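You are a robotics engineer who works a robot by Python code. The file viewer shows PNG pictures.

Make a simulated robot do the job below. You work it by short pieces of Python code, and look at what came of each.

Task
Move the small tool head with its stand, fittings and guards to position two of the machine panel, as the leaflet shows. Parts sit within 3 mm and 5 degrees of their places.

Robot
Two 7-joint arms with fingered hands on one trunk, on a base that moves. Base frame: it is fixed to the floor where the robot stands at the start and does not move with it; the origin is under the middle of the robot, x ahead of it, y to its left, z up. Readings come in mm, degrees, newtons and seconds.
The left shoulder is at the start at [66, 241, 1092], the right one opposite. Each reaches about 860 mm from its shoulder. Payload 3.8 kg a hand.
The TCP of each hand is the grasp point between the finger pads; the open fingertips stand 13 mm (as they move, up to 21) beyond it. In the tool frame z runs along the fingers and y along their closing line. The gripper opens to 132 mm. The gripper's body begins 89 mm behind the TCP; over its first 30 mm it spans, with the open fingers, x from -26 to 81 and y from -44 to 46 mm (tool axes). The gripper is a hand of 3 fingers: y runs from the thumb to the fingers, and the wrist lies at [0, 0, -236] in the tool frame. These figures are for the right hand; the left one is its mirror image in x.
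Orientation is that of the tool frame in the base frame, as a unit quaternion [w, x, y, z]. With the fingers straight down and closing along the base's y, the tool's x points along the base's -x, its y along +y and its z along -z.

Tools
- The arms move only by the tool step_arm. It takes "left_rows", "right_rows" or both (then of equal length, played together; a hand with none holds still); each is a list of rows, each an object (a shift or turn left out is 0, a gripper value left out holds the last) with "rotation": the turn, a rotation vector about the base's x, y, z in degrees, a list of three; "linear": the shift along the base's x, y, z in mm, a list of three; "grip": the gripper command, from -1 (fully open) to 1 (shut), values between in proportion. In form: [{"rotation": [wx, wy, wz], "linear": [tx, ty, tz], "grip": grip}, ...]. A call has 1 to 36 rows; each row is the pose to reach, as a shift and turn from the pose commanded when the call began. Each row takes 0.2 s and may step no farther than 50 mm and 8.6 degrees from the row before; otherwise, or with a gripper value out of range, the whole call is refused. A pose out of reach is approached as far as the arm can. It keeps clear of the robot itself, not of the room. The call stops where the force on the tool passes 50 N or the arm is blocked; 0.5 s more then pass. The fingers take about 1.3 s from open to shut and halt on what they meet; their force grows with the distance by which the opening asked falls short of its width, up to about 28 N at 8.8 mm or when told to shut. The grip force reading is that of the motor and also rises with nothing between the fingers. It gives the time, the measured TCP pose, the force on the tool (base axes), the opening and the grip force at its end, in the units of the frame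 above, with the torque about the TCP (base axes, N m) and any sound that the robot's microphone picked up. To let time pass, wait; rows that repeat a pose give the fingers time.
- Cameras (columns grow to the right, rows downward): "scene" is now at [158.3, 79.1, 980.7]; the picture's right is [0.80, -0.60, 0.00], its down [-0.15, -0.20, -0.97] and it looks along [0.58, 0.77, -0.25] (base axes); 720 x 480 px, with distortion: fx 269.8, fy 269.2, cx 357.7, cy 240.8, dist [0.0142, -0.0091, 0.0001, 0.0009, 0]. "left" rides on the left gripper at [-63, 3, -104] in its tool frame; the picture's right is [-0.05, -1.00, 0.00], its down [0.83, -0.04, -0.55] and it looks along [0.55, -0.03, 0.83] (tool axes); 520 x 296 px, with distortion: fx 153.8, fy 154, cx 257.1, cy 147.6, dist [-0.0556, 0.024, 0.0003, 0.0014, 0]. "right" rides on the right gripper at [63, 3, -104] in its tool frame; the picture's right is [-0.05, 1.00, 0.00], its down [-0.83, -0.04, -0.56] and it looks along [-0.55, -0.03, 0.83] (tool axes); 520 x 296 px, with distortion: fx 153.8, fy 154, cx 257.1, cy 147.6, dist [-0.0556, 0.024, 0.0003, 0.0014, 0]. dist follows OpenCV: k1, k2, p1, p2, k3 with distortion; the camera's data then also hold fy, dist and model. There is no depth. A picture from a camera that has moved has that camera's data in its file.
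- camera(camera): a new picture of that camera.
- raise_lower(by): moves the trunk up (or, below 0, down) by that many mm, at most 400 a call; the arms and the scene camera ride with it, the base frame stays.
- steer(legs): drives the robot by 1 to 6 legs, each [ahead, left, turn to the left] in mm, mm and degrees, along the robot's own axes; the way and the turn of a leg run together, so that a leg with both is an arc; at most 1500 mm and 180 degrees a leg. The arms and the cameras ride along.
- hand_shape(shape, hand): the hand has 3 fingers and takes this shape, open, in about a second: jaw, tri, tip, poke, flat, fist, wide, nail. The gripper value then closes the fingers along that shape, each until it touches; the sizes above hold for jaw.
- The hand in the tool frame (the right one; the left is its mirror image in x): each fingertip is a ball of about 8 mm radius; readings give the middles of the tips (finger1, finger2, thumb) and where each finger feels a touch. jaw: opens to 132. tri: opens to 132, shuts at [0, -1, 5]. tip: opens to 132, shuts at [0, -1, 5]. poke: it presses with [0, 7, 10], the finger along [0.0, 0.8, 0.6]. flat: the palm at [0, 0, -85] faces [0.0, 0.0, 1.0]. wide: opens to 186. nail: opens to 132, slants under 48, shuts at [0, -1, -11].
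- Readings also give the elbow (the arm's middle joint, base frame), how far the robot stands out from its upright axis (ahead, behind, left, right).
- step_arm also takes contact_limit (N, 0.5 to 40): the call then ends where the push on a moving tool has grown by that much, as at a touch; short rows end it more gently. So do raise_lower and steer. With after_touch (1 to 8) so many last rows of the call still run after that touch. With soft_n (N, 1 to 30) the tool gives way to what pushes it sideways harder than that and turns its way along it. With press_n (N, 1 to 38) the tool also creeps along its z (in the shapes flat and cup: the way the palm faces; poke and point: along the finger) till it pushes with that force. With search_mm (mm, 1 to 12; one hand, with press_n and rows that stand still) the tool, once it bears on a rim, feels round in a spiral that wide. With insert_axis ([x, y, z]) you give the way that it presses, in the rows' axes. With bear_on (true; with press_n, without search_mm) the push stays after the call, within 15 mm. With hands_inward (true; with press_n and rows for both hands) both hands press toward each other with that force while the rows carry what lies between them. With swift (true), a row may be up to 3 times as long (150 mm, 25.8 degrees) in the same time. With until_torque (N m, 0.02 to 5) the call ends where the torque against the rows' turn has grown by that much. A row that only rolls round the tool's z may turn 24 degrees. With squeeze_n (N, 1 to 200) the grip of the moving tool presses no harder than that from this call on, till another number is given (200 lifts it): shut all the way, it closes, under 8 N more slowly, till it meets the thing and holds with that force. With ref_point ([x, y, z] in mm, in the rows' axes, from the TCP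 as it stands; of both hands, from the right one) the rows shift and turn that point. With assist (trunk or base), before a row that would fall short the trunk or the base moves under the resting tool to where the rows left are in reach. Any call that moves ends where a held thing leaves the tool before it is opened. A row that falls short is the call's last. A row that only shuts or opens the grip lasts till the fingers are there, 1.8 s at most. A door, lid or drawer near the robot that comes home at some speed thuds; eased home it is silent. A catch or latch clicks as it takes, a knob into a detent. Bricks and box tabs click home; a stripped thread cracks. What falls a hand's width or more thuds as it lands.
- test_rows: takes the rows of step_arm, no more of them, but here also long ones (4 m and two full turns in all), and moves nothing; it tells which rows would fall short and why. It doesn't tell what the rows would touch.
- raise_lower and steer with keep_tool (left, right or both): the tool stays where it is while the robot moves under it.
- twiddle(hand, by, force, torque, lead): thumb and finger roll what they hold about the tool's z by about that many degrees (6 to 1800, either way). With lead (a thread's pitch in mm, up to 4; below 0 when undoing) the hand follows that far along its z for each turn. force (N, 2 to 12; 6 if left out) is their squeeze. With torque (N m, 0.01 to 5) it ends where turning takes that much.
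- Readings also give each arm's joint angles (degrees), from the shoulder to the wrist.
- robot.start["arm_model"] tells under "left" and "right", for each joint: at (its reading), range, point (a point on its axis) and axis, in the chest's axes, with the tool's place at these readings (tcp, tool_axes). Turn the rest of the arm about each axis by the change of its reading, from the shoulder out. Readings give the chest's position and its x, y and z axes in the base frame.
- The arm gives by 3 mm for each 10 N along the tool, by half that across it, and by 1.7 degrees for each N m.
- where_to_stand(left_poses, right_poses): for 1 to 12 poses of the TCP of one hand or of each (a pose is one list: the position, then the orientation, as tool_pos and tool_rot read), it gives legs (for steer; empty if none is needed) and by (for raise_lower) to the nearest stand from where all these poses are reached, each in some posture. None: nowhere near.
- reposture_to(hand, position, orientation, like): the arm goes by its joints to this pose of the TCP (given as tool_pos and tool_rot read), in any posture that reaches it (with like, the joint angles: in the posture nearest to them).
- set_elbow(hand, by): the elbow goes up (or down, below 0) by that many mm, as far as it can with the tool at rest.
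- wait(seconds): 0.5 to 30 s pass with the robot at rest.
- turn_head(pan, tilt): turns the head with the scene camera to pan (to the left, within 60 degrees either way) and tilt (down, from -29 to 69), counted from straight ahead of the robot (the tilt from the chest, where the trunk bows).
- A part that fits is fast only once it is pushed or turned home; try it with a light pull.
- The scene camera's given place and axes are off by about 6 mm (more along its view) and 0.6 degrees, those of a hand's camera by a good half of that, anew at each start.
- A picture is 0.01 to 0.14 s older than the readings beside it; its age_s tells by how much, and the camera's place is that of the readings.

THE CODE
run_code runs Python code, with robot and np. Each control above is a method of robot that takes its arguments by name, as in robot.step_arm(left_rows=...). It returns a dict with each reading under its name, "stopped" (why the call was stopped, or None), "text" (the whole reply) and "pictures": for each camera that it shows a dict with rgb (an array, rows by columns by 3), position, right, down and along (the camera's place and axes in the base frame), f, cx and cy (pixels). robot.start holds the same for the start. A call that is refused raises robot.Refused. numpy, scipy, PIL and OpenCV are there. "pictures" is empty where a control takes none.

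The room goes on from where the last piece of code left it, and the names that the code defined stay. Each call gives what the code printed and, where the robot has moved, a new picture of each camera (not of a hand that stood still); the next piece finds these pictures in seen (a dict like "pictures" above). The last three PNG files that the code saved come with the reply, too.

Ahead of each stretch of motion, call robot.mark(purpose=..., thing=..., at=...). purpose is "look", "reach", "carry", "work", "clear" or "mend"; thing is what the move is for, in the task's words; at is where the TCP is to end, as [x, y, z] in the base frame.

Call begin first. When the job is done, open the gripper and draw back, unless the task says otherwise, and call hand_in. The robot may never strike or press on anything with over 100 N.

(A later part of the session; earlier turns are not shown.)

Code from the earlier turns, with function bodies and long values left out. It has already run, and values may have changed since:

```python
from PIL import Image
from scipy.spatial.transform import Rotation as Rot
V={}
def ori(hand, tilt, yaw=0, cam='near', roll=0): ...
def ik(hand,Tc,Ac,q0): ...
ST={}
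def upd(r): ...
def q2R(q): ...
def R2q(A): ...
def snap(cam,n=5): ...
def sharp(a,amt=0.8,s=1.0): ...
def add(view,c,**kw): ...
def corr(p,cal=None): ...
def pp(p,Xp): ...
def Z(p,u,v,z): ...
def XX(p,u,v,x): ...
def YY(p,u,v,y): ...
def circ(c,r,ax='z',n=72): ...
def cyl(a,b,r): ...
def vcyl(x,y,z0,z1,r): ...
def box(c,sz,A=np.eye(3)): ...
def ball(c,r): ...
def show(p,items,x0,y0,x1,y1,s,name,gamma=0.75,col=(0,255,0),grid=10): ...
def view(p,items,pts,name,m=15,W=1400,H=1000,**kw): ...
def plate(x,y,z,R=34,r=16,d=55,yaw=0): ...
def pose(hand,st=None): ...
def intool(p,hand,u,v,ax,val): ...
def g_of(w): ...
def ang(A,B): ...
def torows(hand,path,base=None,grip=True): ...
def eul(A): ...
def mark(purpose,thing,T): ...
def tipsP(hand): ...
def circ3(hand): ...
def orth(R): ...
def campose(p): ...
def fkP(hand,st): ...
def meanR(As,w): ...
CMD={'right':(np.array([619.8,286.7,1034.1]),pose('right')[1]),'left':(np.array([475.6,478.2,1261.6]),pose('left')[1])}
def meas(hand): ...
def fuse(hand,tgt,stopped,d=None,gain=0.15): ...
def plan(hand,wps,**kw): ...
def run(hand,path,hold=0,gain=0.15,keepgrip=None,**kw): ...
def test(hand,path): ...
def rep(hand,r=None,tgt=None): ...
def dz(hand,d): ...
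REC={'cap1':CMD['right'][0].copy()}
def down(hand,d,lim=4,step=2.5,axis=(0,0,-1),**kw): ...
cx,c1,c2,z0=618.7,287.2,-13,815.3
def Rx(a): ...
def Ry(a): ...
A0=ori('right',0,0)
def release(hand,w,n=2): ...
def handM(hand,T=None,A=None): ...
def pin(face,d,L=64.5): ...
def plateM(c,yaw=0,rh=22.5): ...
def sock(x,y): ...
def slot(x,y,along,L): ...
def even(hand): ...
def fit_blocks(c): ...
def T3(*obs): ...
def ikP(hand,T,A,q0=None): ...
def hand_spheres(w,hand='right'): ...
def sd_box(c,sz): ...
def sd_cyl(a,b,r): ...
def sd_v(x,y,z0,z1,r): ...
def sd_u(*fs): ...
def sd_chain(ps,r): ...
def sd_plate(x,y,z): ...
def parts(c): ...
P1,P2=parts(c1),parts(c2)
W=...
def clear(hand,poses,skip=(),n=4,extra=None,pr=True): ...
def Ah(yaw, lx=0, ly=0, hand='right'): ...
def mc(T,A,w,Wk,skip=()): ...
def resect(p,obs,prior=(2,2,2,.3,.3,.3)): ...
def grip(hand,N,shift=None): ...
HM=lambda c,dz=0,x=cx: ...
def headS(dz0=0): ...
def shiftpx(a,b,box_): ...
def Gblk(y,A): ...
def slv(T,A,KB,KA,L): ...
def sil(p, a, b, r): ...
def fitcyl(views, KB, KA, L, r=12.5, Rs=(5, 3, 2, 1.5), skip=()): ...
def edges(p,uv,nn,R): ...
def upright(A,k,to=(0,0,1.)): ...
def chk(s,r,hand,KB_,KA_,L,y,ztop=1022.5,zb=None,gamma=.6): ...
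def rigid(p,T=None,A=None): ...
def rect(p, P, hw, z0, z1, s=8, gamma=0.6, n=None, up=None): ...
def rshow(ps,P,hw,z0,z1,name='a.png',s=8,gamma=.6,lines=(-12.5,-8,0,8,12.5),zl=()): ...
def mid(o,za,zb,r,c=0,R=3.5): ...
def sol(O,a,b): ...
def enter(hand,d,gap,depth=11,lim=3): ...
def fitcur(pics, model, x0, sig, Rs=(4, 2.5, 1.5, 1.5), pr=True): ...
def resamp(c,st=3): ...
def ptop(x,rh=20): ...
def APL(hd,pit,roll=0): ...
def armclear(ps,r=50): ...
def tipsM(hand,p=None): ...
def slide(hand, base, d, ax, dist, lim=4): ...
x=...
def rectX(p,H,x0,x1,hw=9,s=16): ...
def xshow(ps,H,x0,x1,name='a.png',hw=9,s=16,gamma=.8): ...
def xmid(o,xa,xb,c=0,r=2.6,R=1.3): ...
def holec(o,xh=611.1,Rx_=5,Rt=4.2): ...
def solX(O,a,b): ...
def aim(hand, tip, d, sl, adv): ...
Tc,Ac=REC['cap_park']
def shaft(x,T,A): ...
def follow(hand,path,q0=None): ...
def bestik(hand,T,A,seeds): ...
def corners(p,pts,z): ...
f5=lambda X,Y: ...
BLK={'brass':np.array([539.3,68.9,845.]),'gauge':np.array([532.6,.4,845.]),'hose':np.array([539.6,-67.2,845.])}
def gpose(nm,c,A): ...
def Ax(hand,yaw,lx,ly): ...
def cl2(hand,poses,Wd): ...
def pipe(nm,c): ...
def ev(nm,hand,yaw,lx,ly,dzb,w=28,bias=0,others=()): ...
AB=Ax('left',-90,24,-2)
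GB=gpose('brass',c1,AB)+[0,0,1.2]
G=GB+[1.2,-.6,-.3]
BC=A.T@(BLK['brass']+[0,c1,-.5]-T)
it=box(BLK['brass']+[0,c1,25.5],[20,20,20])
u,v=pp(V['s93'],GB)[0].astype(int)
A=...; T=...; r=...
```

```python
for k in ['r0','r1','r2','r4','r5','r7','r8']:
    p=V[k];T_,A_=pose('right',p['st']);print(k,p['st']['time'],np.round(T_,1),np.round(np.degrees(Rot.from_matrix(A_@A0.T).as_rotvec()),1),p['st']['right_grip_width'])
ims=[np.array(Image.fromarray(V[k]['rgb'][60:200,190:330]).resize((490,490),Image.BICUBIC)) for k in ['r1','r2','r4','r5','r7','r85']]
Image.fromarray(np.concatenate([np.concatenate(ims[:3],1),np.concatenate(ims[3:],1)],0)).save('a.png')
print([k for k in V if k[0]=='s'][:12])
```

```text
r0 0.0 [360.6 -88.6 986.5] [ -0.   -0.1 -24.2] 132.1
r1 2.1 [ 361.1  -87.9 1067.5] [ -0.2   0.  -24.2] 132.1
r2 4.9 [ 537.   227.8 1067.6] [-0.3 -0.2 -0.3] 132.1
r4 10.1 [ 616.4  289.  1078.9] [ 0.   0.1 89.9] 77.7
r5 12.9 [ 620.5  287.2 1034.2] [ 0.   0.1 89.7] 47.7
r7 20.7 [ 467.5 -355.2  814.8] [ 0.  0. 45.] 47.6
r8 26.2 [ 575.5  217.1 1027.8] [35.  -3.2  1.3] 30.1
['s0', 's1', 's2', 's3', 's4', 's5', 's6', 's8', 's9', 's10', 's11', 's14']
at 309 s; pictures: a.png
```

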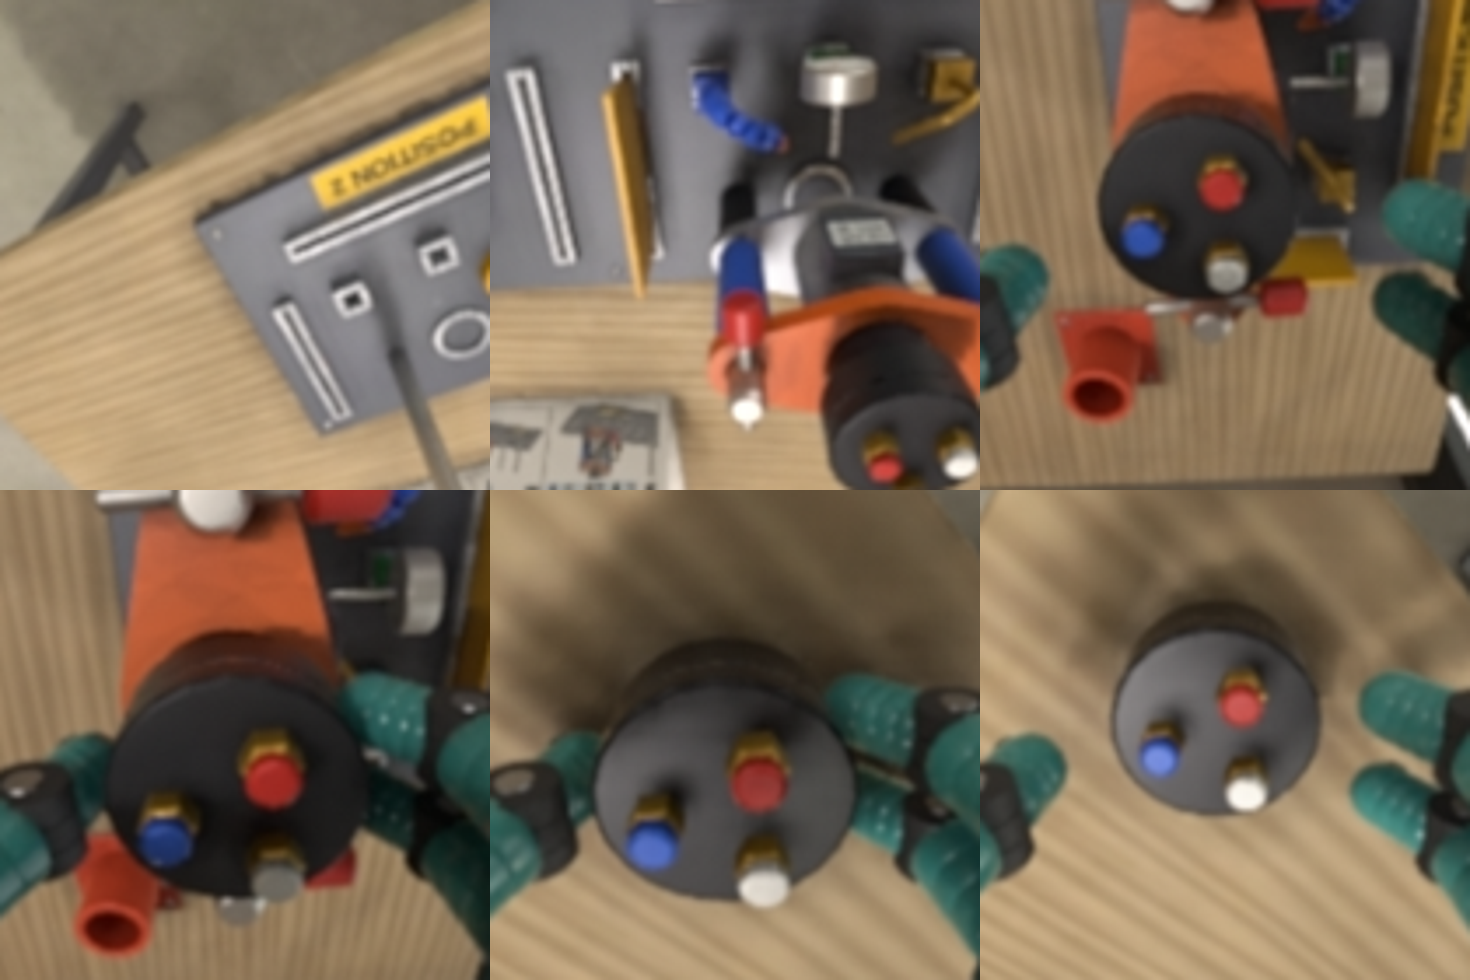

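```python
def blob(p,u,v,R=7):
    a=p['rgb'].astype(float)
    for i in range(3):
        c0=a[int(round(v))-1:int(round(v))+2,int(round(u))-1:int(round(u))+2].reshape(-1,3).mean(0)
        yy,xx=np.mgrid[int(v)-R:int(v)+R+2,int(u)-R:int(u)+R+2];dd=np.linalg.norm(a[yy,xx]-c0,axis=-1)
        w=np.clip(1-dd/55,0,None)*((xx-u)**2+(yy-v)**2<R*R);u=(w*xx).sum()/w.sum();v=(w*yy).sum()/w.sum()
    return u,v
def capyaw(p,uvs,z):
    P=np.array([Z(p,*blob(p,*uv),z) for uv in uvs])[:,:2];c=P.mean(0);an=np.degrees(np.arctan2(*(P-c).T[::-1]))
    y=np.mean((an-[0,-120,120]+180)%360-180);print('centre',c,'radii',np.linalg.norm(P-c,axis=1),'angles',an,'yaw',round(y,1));return c,y
g=lambda X,Y,i,j:(190+(X-490*j)/3.5-.5,60+(Y-490*i)/3.5-.5)
capyaw(V['r4'],[g(1142,237,0,2),g(1221,189,0,2),g(1226,272,0,2)],1059)
capyaw(V['r5'],[g(165,843,1,0),g(272,782,1,0),g(277,880,1,0)],1059)
capyaw(V['r7'],[g(652,845,1,1),g(759,782,1,1),g(763,885,1,1)],839.5)
capyaw(V['r85'],[g(1160,758,1,2),g(1240,706,1,2),g(1245,793,1,2)],839.5)
x=fitcur([V['r85']],lambda x:[resamp(circ([x[0],x[1],824.5],x[2]))],[466,-354,27.5],[3,3,1])
show(V['r85'],[circ([x[0],x[1],824.5],x[2])],190,70,320,180,8,'b.png',gamma=.6)
```

```text
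centre [619.218 286.351] radii [13.99  13.586 13.522] angles [   1.699 -119.595  122.543] yaw 1.5
centre [615.652 286.452] radii [13.679 13.828 14.189] angles [  -0.243 -118.139  120.295] yaw 0.6
centre [ 467.128 -354.357] radii [13.75  14.076 13.645] angles [ -41.684 -162.967   76.482] yaw -42.7
centre [ 466.945 -353.111] radii [13.805 13.916 13.837] angles [ -43.149 -163.261   76.396] yaw -43.3
Traceback (most recent call last):
  File "code156", line 16, in <module>
    x=fitcur([V['r85']],lambda x:[resamp(circ([x[0],x[1],824.5],x[2]))],[466,-354,27.5],[3,3,1])
  File "code103", line 13, in fitcur
    rr=least_squares(f,x,loss='soft_l1');x=rr.x
  File "code103", line 12, in f
    def f(x): return np.r_[np.concatenate([((pp(p,pts(x,j)[0])-e)*nn).sum(1)[ok]/.4 for j,(p,(e,ok,nn)) in enumerate(zip(pics,obs))]),(x-x0)/sig]
                                             ~~~~~~~~~~~~~~~~~^~
ValueError: operands could not be broadcast together with shapes (57,2) (56,2)
at 309 s; pictures: none, as the robot has not moved
```

```python
Gc=np.array([467.9,-354.3,816.0])
mark('reach','cap',Gc)
r=run('right',plan('right',[(Gc,Ac,67)],v=15))
r=grip('right',18)
V['r95']=rigid(snap('right',8));ct=circ3('right')
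def circN(c,r,n=48): t=np.linspace(0,2*np.pi,n);return np.array(c,float)+r*np.c_[np.cos(t),np.sin(t),0*t]
x=fitcur([V['r95']],lambda x:[circN([x[0],x[1],824.5],x[2])],[466.9,-353.4,27],[3,3,1])
show(V['r95'],[circN([x[0],x[1],824.5],x[2]),circN([x[0],x[1],799.5],x[2])],190,80,320,200,8,'b.png',gamma=.6)
T,A=CMD['right'];CC=A.T@(np.array([x[0],x[1],799.5])-T);print(CC)
```

```text
t=309.9 right p=[467.8, -353.4, 817.3] F=[0.3, -1.1, -0.8] M=[0.04, 0.0, 0.02] w=67.0 gf=0.1
   q [46.8, 103.4, -75.2, 108.5, 92.9, -50.2, -117.6] tips [[12.4, 41.6, 5.5], [-11.8, 40.4, 4.6], [-0.2, -43.4, 3.6]]
   meas [ 468.348 -353.575  815.742] dev [ 0.448  0.725 -0.258] rot [-0.053 -0.185 -0.043] cmd [ 467.967 -354.191  815.961]
t=311.3 right p=[467.9, -353.6, 817.1] F=[-0.0, -0.1, 0.1] M=[0.01, 0.01, -0.02] w=47.4 gf=17.7
   q [46.8, 103.4, -75.1, 108.5, 92.9, -50.2, -117.6] tips [[11.6, 30.6, 5.7], [-12.4, 31.8, 5.9], [-0.7, -32.6, 4.9]]
   > right_mean force: [-0.05, -0.09, 0.0]
   > right_touch: [[9.5, 25.8, 4.8], [-9.2, 27.6, 4.6], [-1.7, -26.5, 4.1]]
held centre tool [-1.938  0.438  5.5  ] panel [ 468.966 -351.893  811.603] r 25.1
fit [ 467.713 -351.386   27.211] rms px 0.34 [33]
[-1.801  2.184 16.459]
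at 311 s; pictures: scene, right, b.png
```

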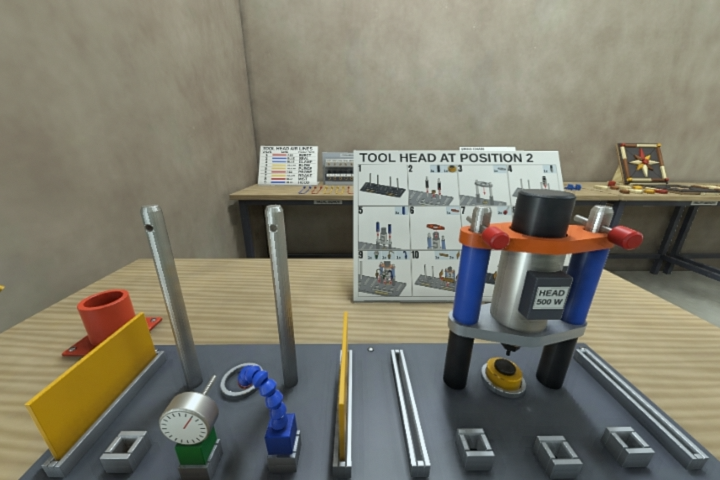

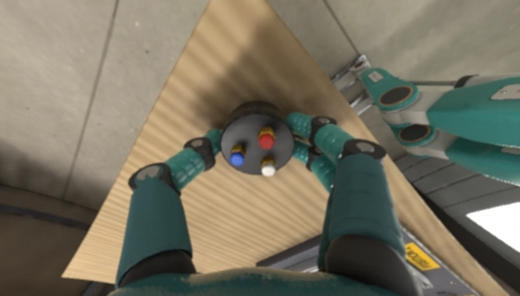

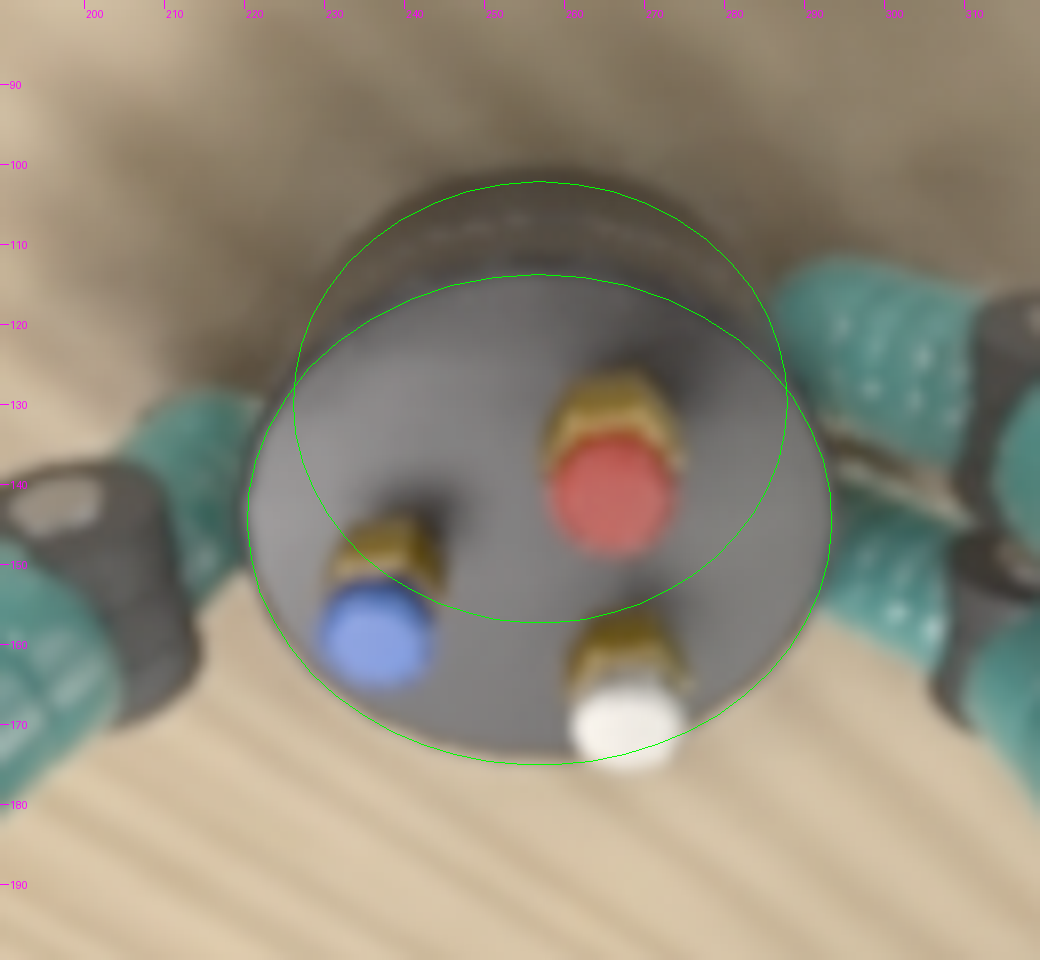

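```python
CC=np.array([-.8,2.1,16.4]);Acp=ori('right',0,88.6)
Tins=np.array([cx,c2,1039.5])-Acp@CC;print(Tins)
path=plan('right',[(T+[0,0,60],A,None,40),((560,-170,1078),Ah(78),None,60),(Tins+[0,-4,16],Acp,None,14),(Tins,Acp)],v=42,acc=10)
held=np.array([(*(CC+[20*np.cos(a),20*np.sin(a),-7]),7.5) for a in np.linspace(0,6.28,12)]+[(*(CC+[0,0,-7]),7.5)])
ok=min(clear('right',[(p[0],p[1],50) for p in path[i:i+4]],extra=held)[0][1][0] for i in range(2,len(path),4))
clear('right',[(Tins+[0,0,-21],Acp,68)])
test('right',path)
if ok>3:
    mark('carry','cap',Tins+[0,0,-20.5])
    r=run('right',path,hold=1)
    V['s96']=snap('scene',6);V['r96']=rigid(snap('right',6))
    O=rshow([V['s96']],(cx,c2,0),45,995,1085,zl=(1034.5,1039.5),s=9,lines=(-27.3,-21,0,21,27.3))
    o=O[0];print(o[3],'neck',mid(o,1008,1028,21),'cap',mid(o,1040,1046,27.3))
    T,A=CMD['right'];cc=T+A@CC
    it=[circN(cc,27.2),circN(cc+[0,0,25],27.2)]+vcyl(cx,c2,999,1034.5,21)+plateM([cx,c2,993],0,22.5)[:1]+vcyl(cx,c2-55,999,1022.5,8)
    show(V['r96'],it,190,30,320,200,6,'b.png',gamma=.6)
```

```text
[ 620.78   -13.851 1055.9  ]
  clear: table 45.9 (held), panel 147.6 (nail), slots2 163.2 (held), pinR 186.4 (box)
  clear: pinR 96.8 (held), orange 103.2 (held), post2R 103.7 (held), blueR 112.1 (held)
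  clear: head 23.8 (held), post2R 34.3 (held), pinR 46.6 (held), orange 57.8 (held)
  clear: head 8.9 (held), post2R 31.2 (held), post2L 33.7 (held), orange 44.9 (held)
  clear: head 4.0 (held), post2R 28.6 (held), post2L 29.4 (held), orange 40.0 (held)
  clear: head 12.4 (finger0), orange 24.4 (nail), pinL 35.4 (finger0), pinR 35.7 (finger0)
19 rows: every row is in reach
t=315.5 right p=[620.8, -14.9, 1057.0] F=[0.3, -1.1, -1.3] M=[-0.02, -0.0, -0.02] w=47.2 gf=17.8
   q [89.7, 58.9, -58.2, 101.4, 97.4, -101.9, -115.8] tips [[11.6, 30.6, 5.7], [-12.4, 31.8, 5.9], [-0.7, -32.6, 4.9]]
   > right_touch: [[9.8, 25.3, 4.8], [-10.2, 26.7, 5.7], [-1.2, -26.8, 3.9]]
   meas [ 620.313  -15.168 1055.753] dev [-0.466 -1.317 -0.147] rot [ 0.102 -0.14  -0.066] cmd [ 620.71   -14.049 1055.878]
[-0.58  -0.814  0.   ] neck (np.float64(-0.17), np.float64(21.89)) cap (np.float64(-1.5), np.float64(25.78))
at 316 s; pictures: scene, right, a.png, b.png
```

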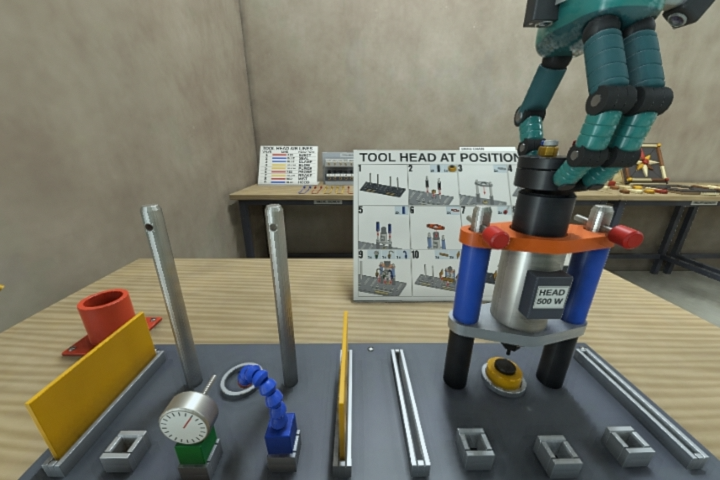

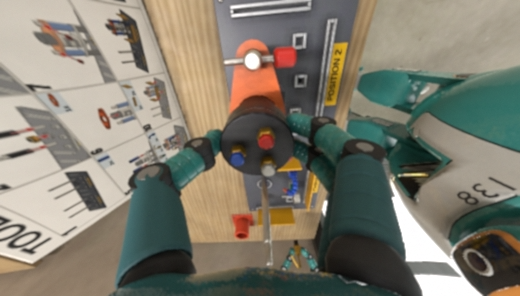

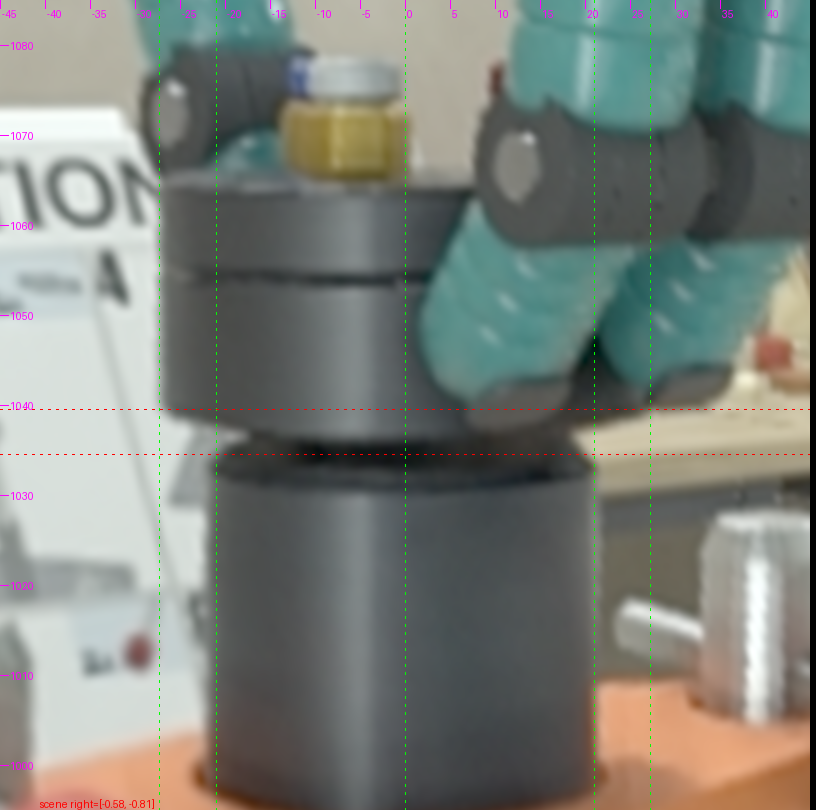

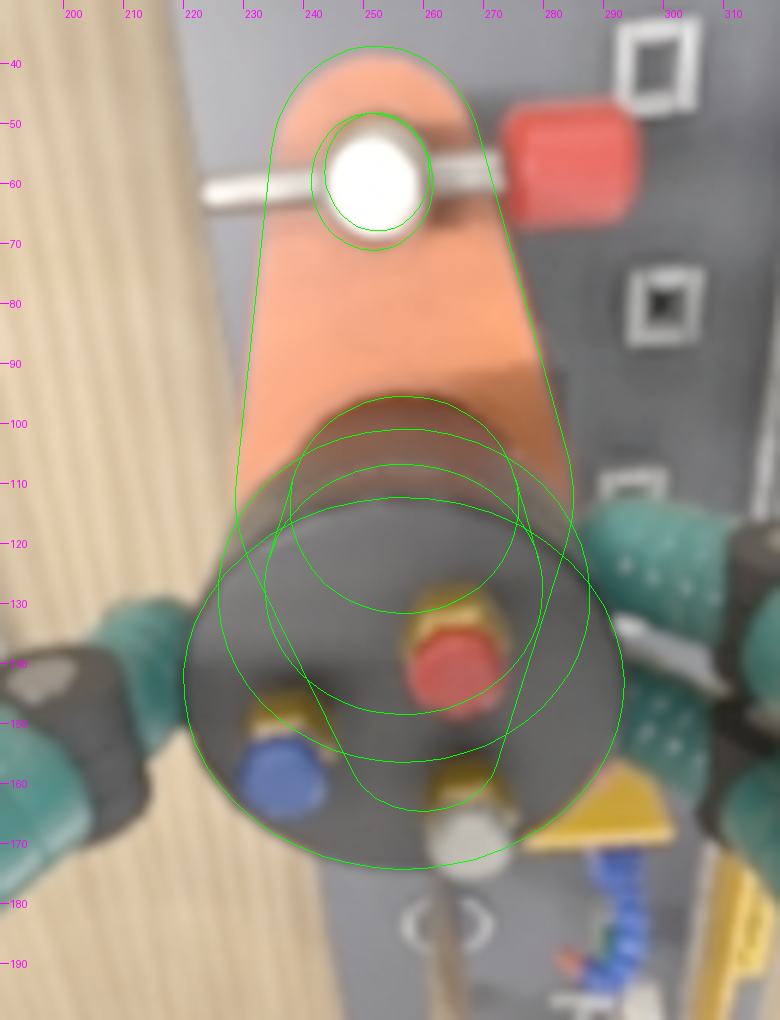

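```python
T,A=CMD['right'];T1=T+[0,.6,0]
r=run('right',[(T1+[0,0,-z],A,0) for z in(1.5,4,7,10,14,17,20,23,25)],contact_limit=4)
V['s97']=snap('scene',6);V['r97']=rigid(snap('right',6))
O=rshow([V['s97']],(cx,c2,0),45,985,1075,zl=(1019,1044),s=9,lines=(-27.3,-21,0,21,27.3))
capyaw(V['r97'],[(237,159.5),(265.5,141),(268,170.5)],1059)
```

```text
t=317.9 right p=[621.8, -14.2, 1036.8] F=[-0.1, 0.3, 0.7] M=[0.03, -0.0, 0.0] w=47.3 gf=18.3
   q [87.7, 58.5, -58.8, 102.3, 95.6, -100.2, -115.6] tips [[11.6, 30.6, 5.7], [-12.4, 31.8, 5.9], [-0.7, -32.6, 4.9]]
   STOPPED: stopped in row 9 (right hand): the force on the tool changed by as much as was asked; the commanded pose now lies on the row's line, as far along as the tool got
   > right_touch: [[10.1, 25.9, 4.6], [-11.1, 26.9, 5.0], [-1.5, -26.8, 3.4]]
   > stopped in row 9 (right hand): the force on the tool changed by as much as was asked; the commanded pose now lies on the row's line, as far along as the tool got
   meas [ 620.986  -13.145 1035.432] dev [0.276 0.304 4.554] rot [ 0.069 -0.037 -0.04 ] cmd [ 620.82   -13.393 1035.426]
centre [619.043 -13.564] radii [13.159 14.388 14.368] angles [   0.132 -117.178  117.286] yaw 0.1
at 318 s; pictures: scene, right, a.png
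```

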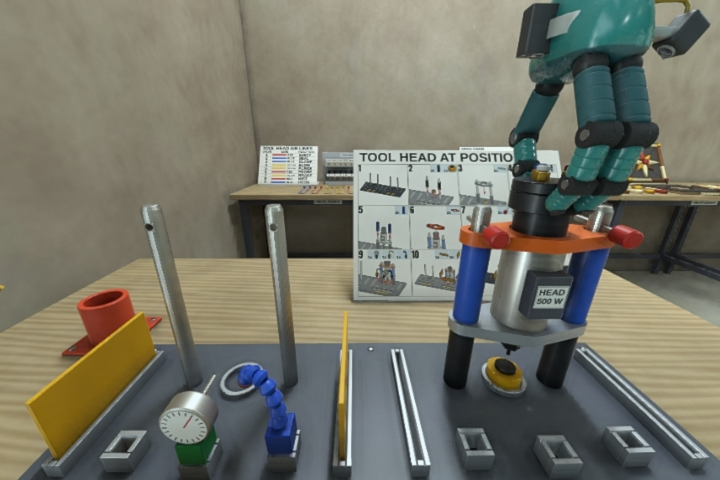

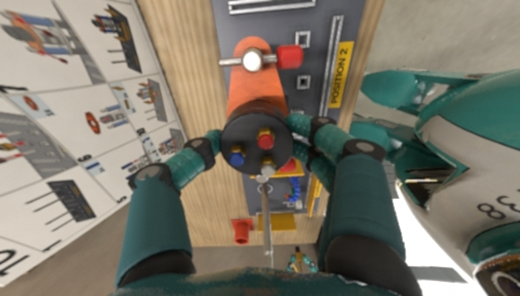

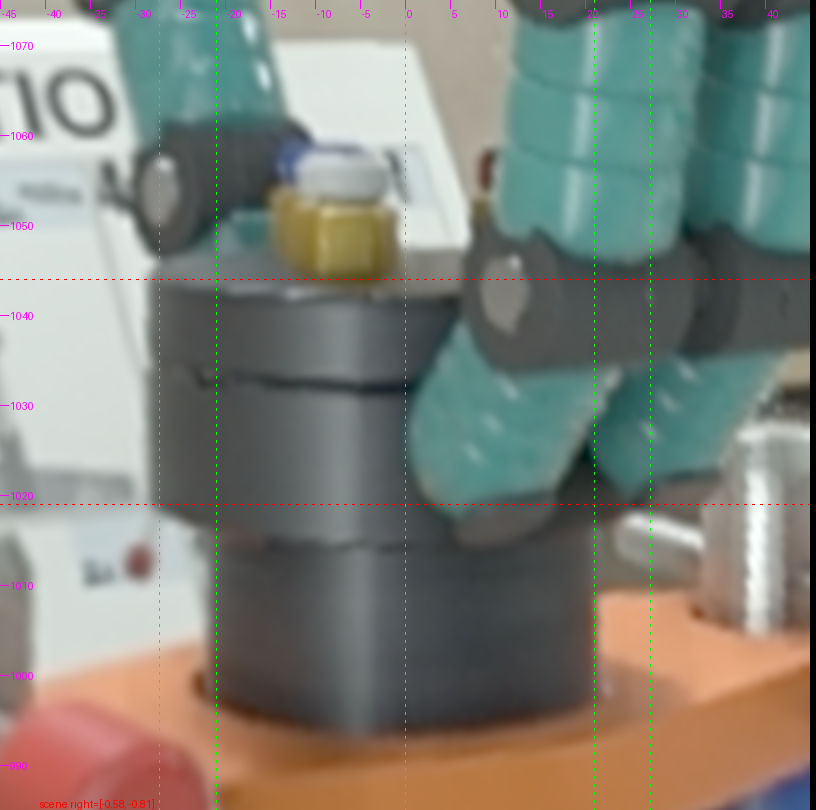

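```python
W['cap']=P2['cap'];REC['cap2']=CMD['right'];T,A=CMD['right']
AH=Ax('right',90,24,-2);GH=gpose('hose',c1,AH)+[0,0,1.2];print(GH)
pR=plan('right',[(T+[0,8,58],A,68,25),((545,115,1060),meanR([A,AH],[.5,.5]),40,60),(GH-AH[:,2]*100+[-6,14,0],AH,30,35),(GH-AH[:,2]*24+[1,0,0],AH,29)],w0=68,v=42,acc=10)
ok=min(clear('right',pR[i:i+2])[0][1][0] for i in range(0,len(pR),2))
test('right',pR+[(GH,AH,29)])
if ok>3:
    mark('clear','cap',T+[0,8,58])
    release('right',68)
    mark('reach','hose fitting',GH)
    r=run('right',pR)
    V['r98']=rigid(snap('right',8));V['s98']=snap('scene',8)
    it=box(BLK['hose']+[0,c1,-.5],[20,20,20])+tipsM('right')
    show(V['r98'],it,200,85,320,185,9,'b.png',gamma=.7)
    u,v=pp(V['s98'],GH)[0].astype(int);show(V['s98'],it,u-60,v-65,u+60,v+40,8,'a.png',gamma=.8)
```

```text
[539.764 218.09  850.491]
  clear: cap 5.5 (finger0), head 12.6 (finger0), orange 30.5 (nail), pinL 38.4 (finger0)
  clear: cap 12.1 (finger0), head 35.7 (finger0), post2L 60.5 (finger0), pinL 62.6 (nail)
  clear: cap 18.5 (thumb0), post2L 39.7 (nail), head 42.2 (nail), pinL 56.8 (nail)
  clear: post2L 49.1 (nail), pinL 57.9 (nail), orange 61.3 (nail), cap 61.5 (thumb0)
  clear: pinL 60.3 (cam), cap 64.1 (cam), post1R 66.8 (thumb1), post2L 72.0 (cam)
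  clear: guardR 27.0 (finger0), hose 35.2 (nail), pinL 38.0 (cam), post1R 41.6 (thumb1)
  clear: hose 11.7 (thumb0), guardR 16.1 (finger0), guardF 23.6 (finger0), post1R 30.9 (thumb1)
  clear: hose 5.5 (finger0), guardF 12.8 (finger0), guardR 14.8 (thumb1), sock1 24.4 (nail)
17 rows: every row is in reach
t=319.2 right p=[621.7, -14.2, 1036.7] F=[0.2, 0.4, -0.5] M=[0.03, -0.01, -0.04] w=67.2 gf=0.1
   q [87.6, 58.5, -58.8, 102.3, 95.6, -100.2, -115.6] tips [[11.8, 40.7, 4.9], [-12.3, 40.9, 5.7], [-0.2, -43.4, 3.9]]
   > right_mean force: [0.08, -0.08, 0.33]
t=322.7 right p=[544.1, 207.0, 873.7] F=[0.7, 0.1, -0.4] M=[0.03, -0.01, -0.03] w=29.5 gf=0.1
   q [74.2, 37.0, -69.9, 107.4, 78.7, -66.6, -98.1] tips [[12.3, 21.9, 4.8], [-12.6, 23.3, 4.8], [0.3, -23.5, 4.5]]
   meas [543.51  208.253 873.414] dev [ 1.908 -0.081  1.011] rot [-0.061  0.206 -0.17 ] cmd [541.888 208.322 872.554]
at 323 s; pictures: scene, right, b.png, a.png
```

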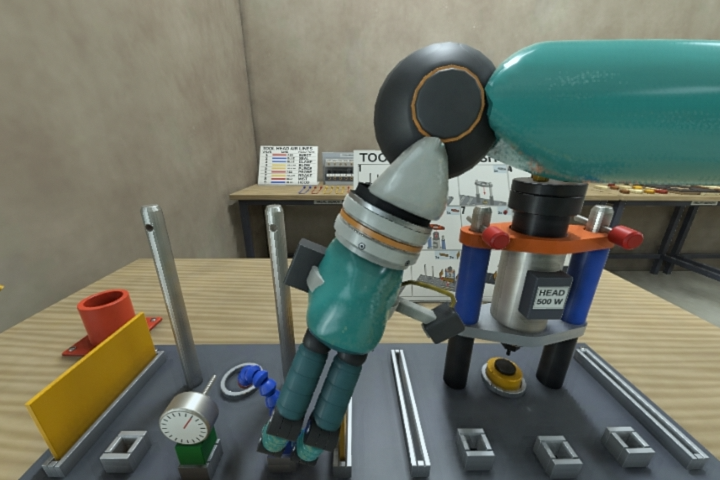

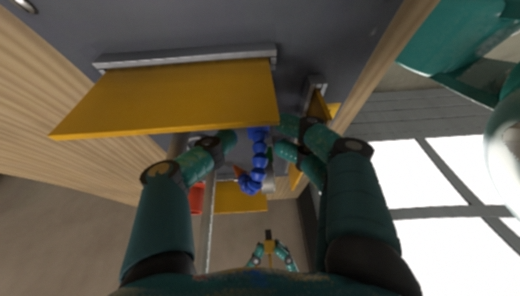

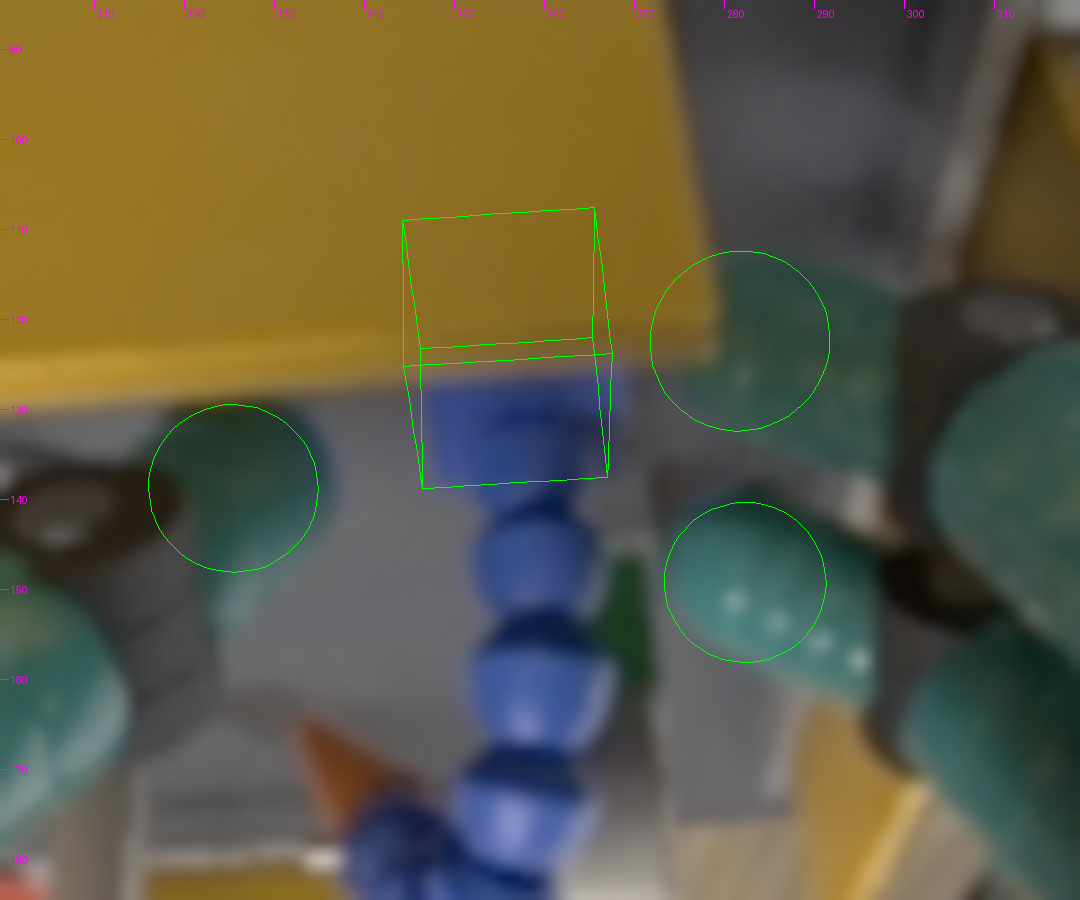

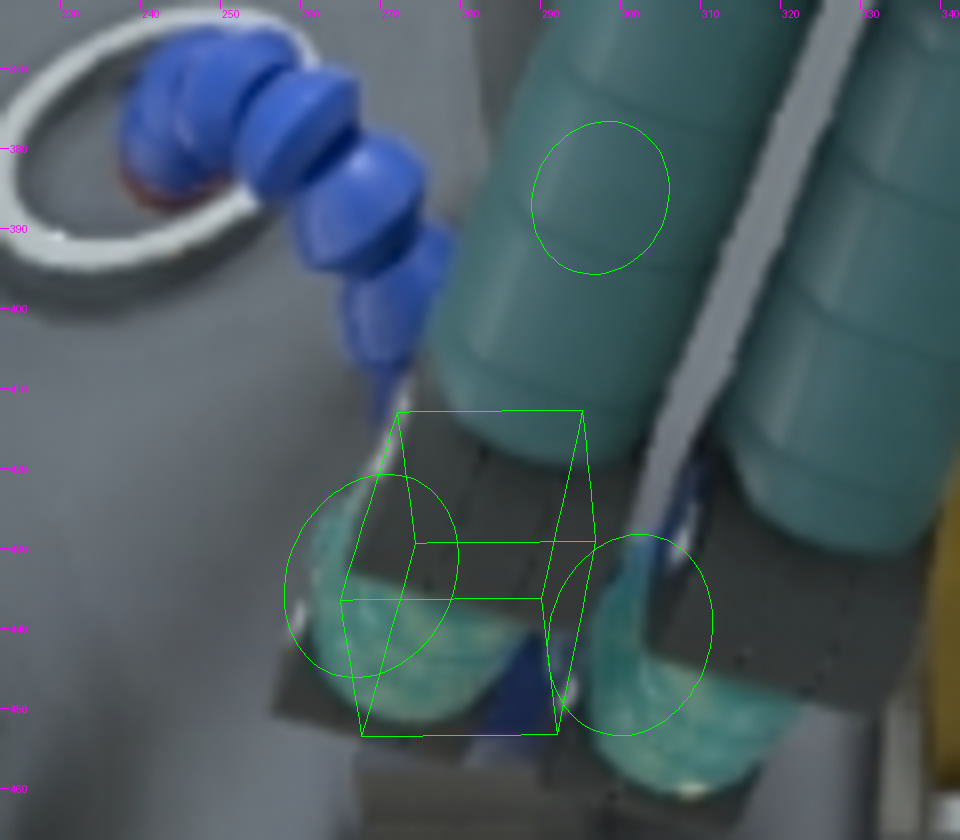

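```python
G=GH+[0.6,.9,-.5]
r=run('right',plan('right',[(G,AH,29)],v=9),contact_limit=2)
V['r99']=rigid(snap('right',8));V['s99']=snap('scene',8)
it=box(BLK['hose']+[0,c1,-.5],[20,20,20])+tipsM('right')
show(V['r99'],it,200,95,320,215,8,'b.png',gamma=.7)
u,v=pp(V['s99'],GH)[0].astype(int);show(V['s99'],it,u-60,v-50,u+60,v+50,8,'a.png',gamma=.8)
```

```text
t=324.2 right p=[540.5, 217.9, 853.4] F=[0.2, 0.8, 0.2] M=[-0.03, 0.03, 0.0] w=29.5 gf=0.1
   q [72.8, 34.4, -71.6, 105.2, 76.0, -65.2, -97.9] tips [[12.3, 21.9, 4.8], [-12.6, 23.3, 4.8], [0.3, -23.5, 4.5]]
   meas [540.151 218.025 851.192] dev [-0.213 -0.965  1.201] rot [-0.129  0.15  -0.19 ] cmd [540.332 218.845 850.171]
at 324 s; pictures: scene, right, b.png, a.png
```

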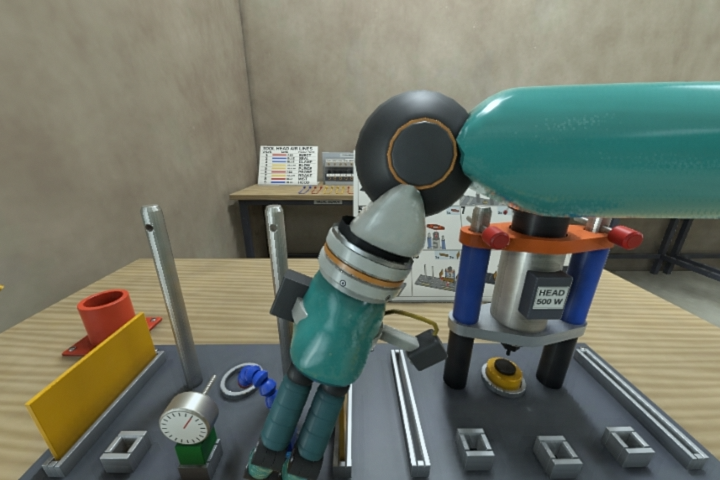

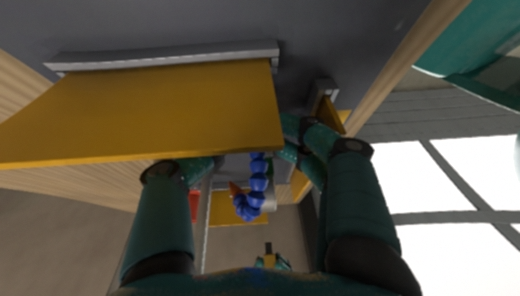

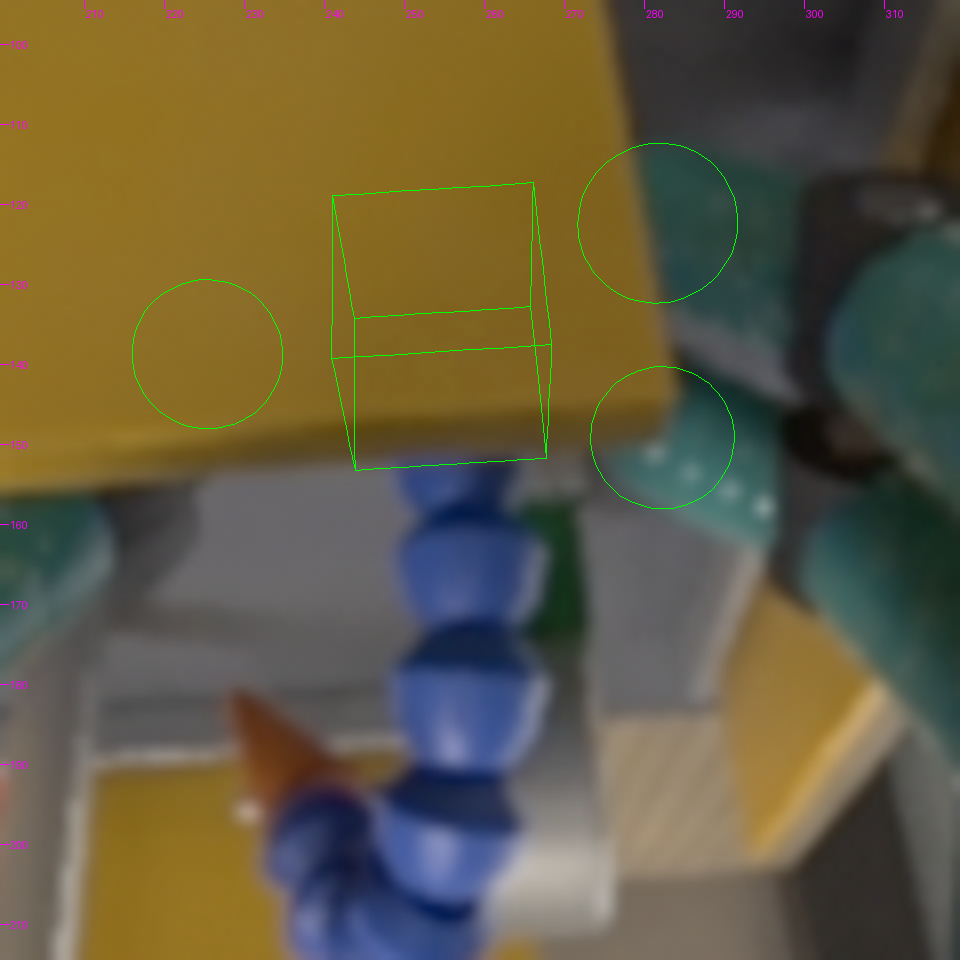

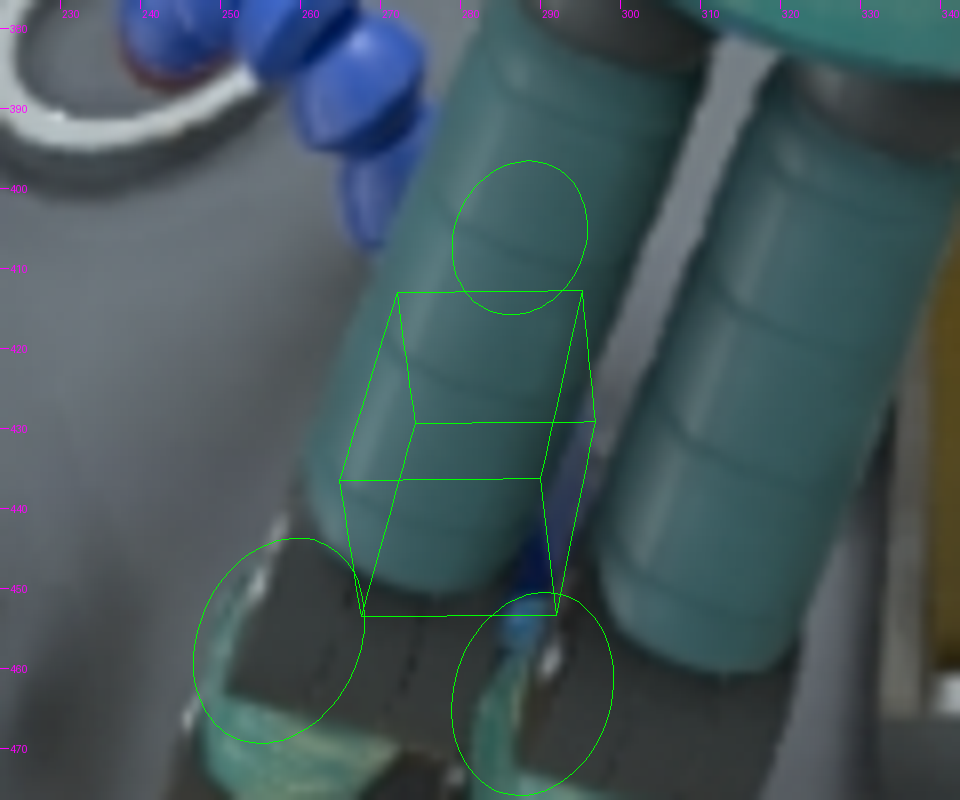

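```python
r=grip('right',14,shift=[-1.2,.5,0])
T,A=CMD['right'];REC['hose1']=CMD['right'];HC=A.T@(BLK['hose']+[0,c1,-.5]-T);print(HC)
print([np.round(T+A@np.array(t)-BLK['hose']-[0,c1,-.5],1) for t in ST['right_touch'] if not isinstance(t,str) and t is not None])
if even('right'):
    mark('carry','hose fitting',T+[0,c2-c1,0])
    r=run('right',[(T+[0,0,z],A,0) for z in(2,6,11,16,21,26)],contact_limit=8)
    V['r100']=rigid(snap('right',8));V['s100']=snap('scene',8);T,A=CMD['right']
    it=box(T+A@HC,[20,20,20])+box(T+A@HC-[0,0,19],[12,12,18])
    show(V['r100'],it,200,85,320,205,8,'b.png',gamma=.7)
    u,v=pp(V['s100'],GH)[0].astype(int);show(V['s100'],it,u-60,v-50,u+60,v+50,8,'a.png',gamma=.8)
```

```text
t=325.7 right p=[540.2, 218.7, 850.8] F=[0.1, 0.2, 0.1] M=[0.02, 0.01, 0.01] w=16.0 gf=14.4
   q [72.7, 34.4, -71.6, 105.5, 75.8, -65.2, -97.6] tips [[12.9, 15.6, 5.3], [-11.6, 15.7, 5.5], [-0.2, -16.4, 4.3]]
   > right_mean force: [0.04, -0.1, 0.39]
   > right_touch: [[11.2, 10.7, 4.8], [-11.5, 9.9, 4.9], [-0.1, -9.8, 4.6]]
[ 1.706 -0.66   5.428]
[array([-11.3,  -9.1,  -2.9]), array([-10.5,  11.7,   6.2]), array([9.2, 1.4, 1.2])]
t=327.3 right p=[539.5, 218.6, 877.5] F=[0.1, -0.1, -0.4] M=[-0.02, 0.01, 0.02] w=15.7 gf=14.0
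   q [74.8, 35.2, -69.9, 107.1, 78.1, -67.2, -96.5] tips [[12.1, 14.4, 5.7], [-11.6, 15.7, 5.5], [-0.2, -16.4, 4.3]]
   > right_touch: [[11.1, 10.0, 5.5], [-10.5, 10.1, 5.4], [-1.1, -10.0, 3.7]]
   meas [539.014 219.01  876.329] dev [-0.118 -0.335  0.158] rot [-0.153  0.129 -0.118] cmd [539.114 219.295 876.195]
at 327 s; pictures: scene, right, b.png, a.png
```

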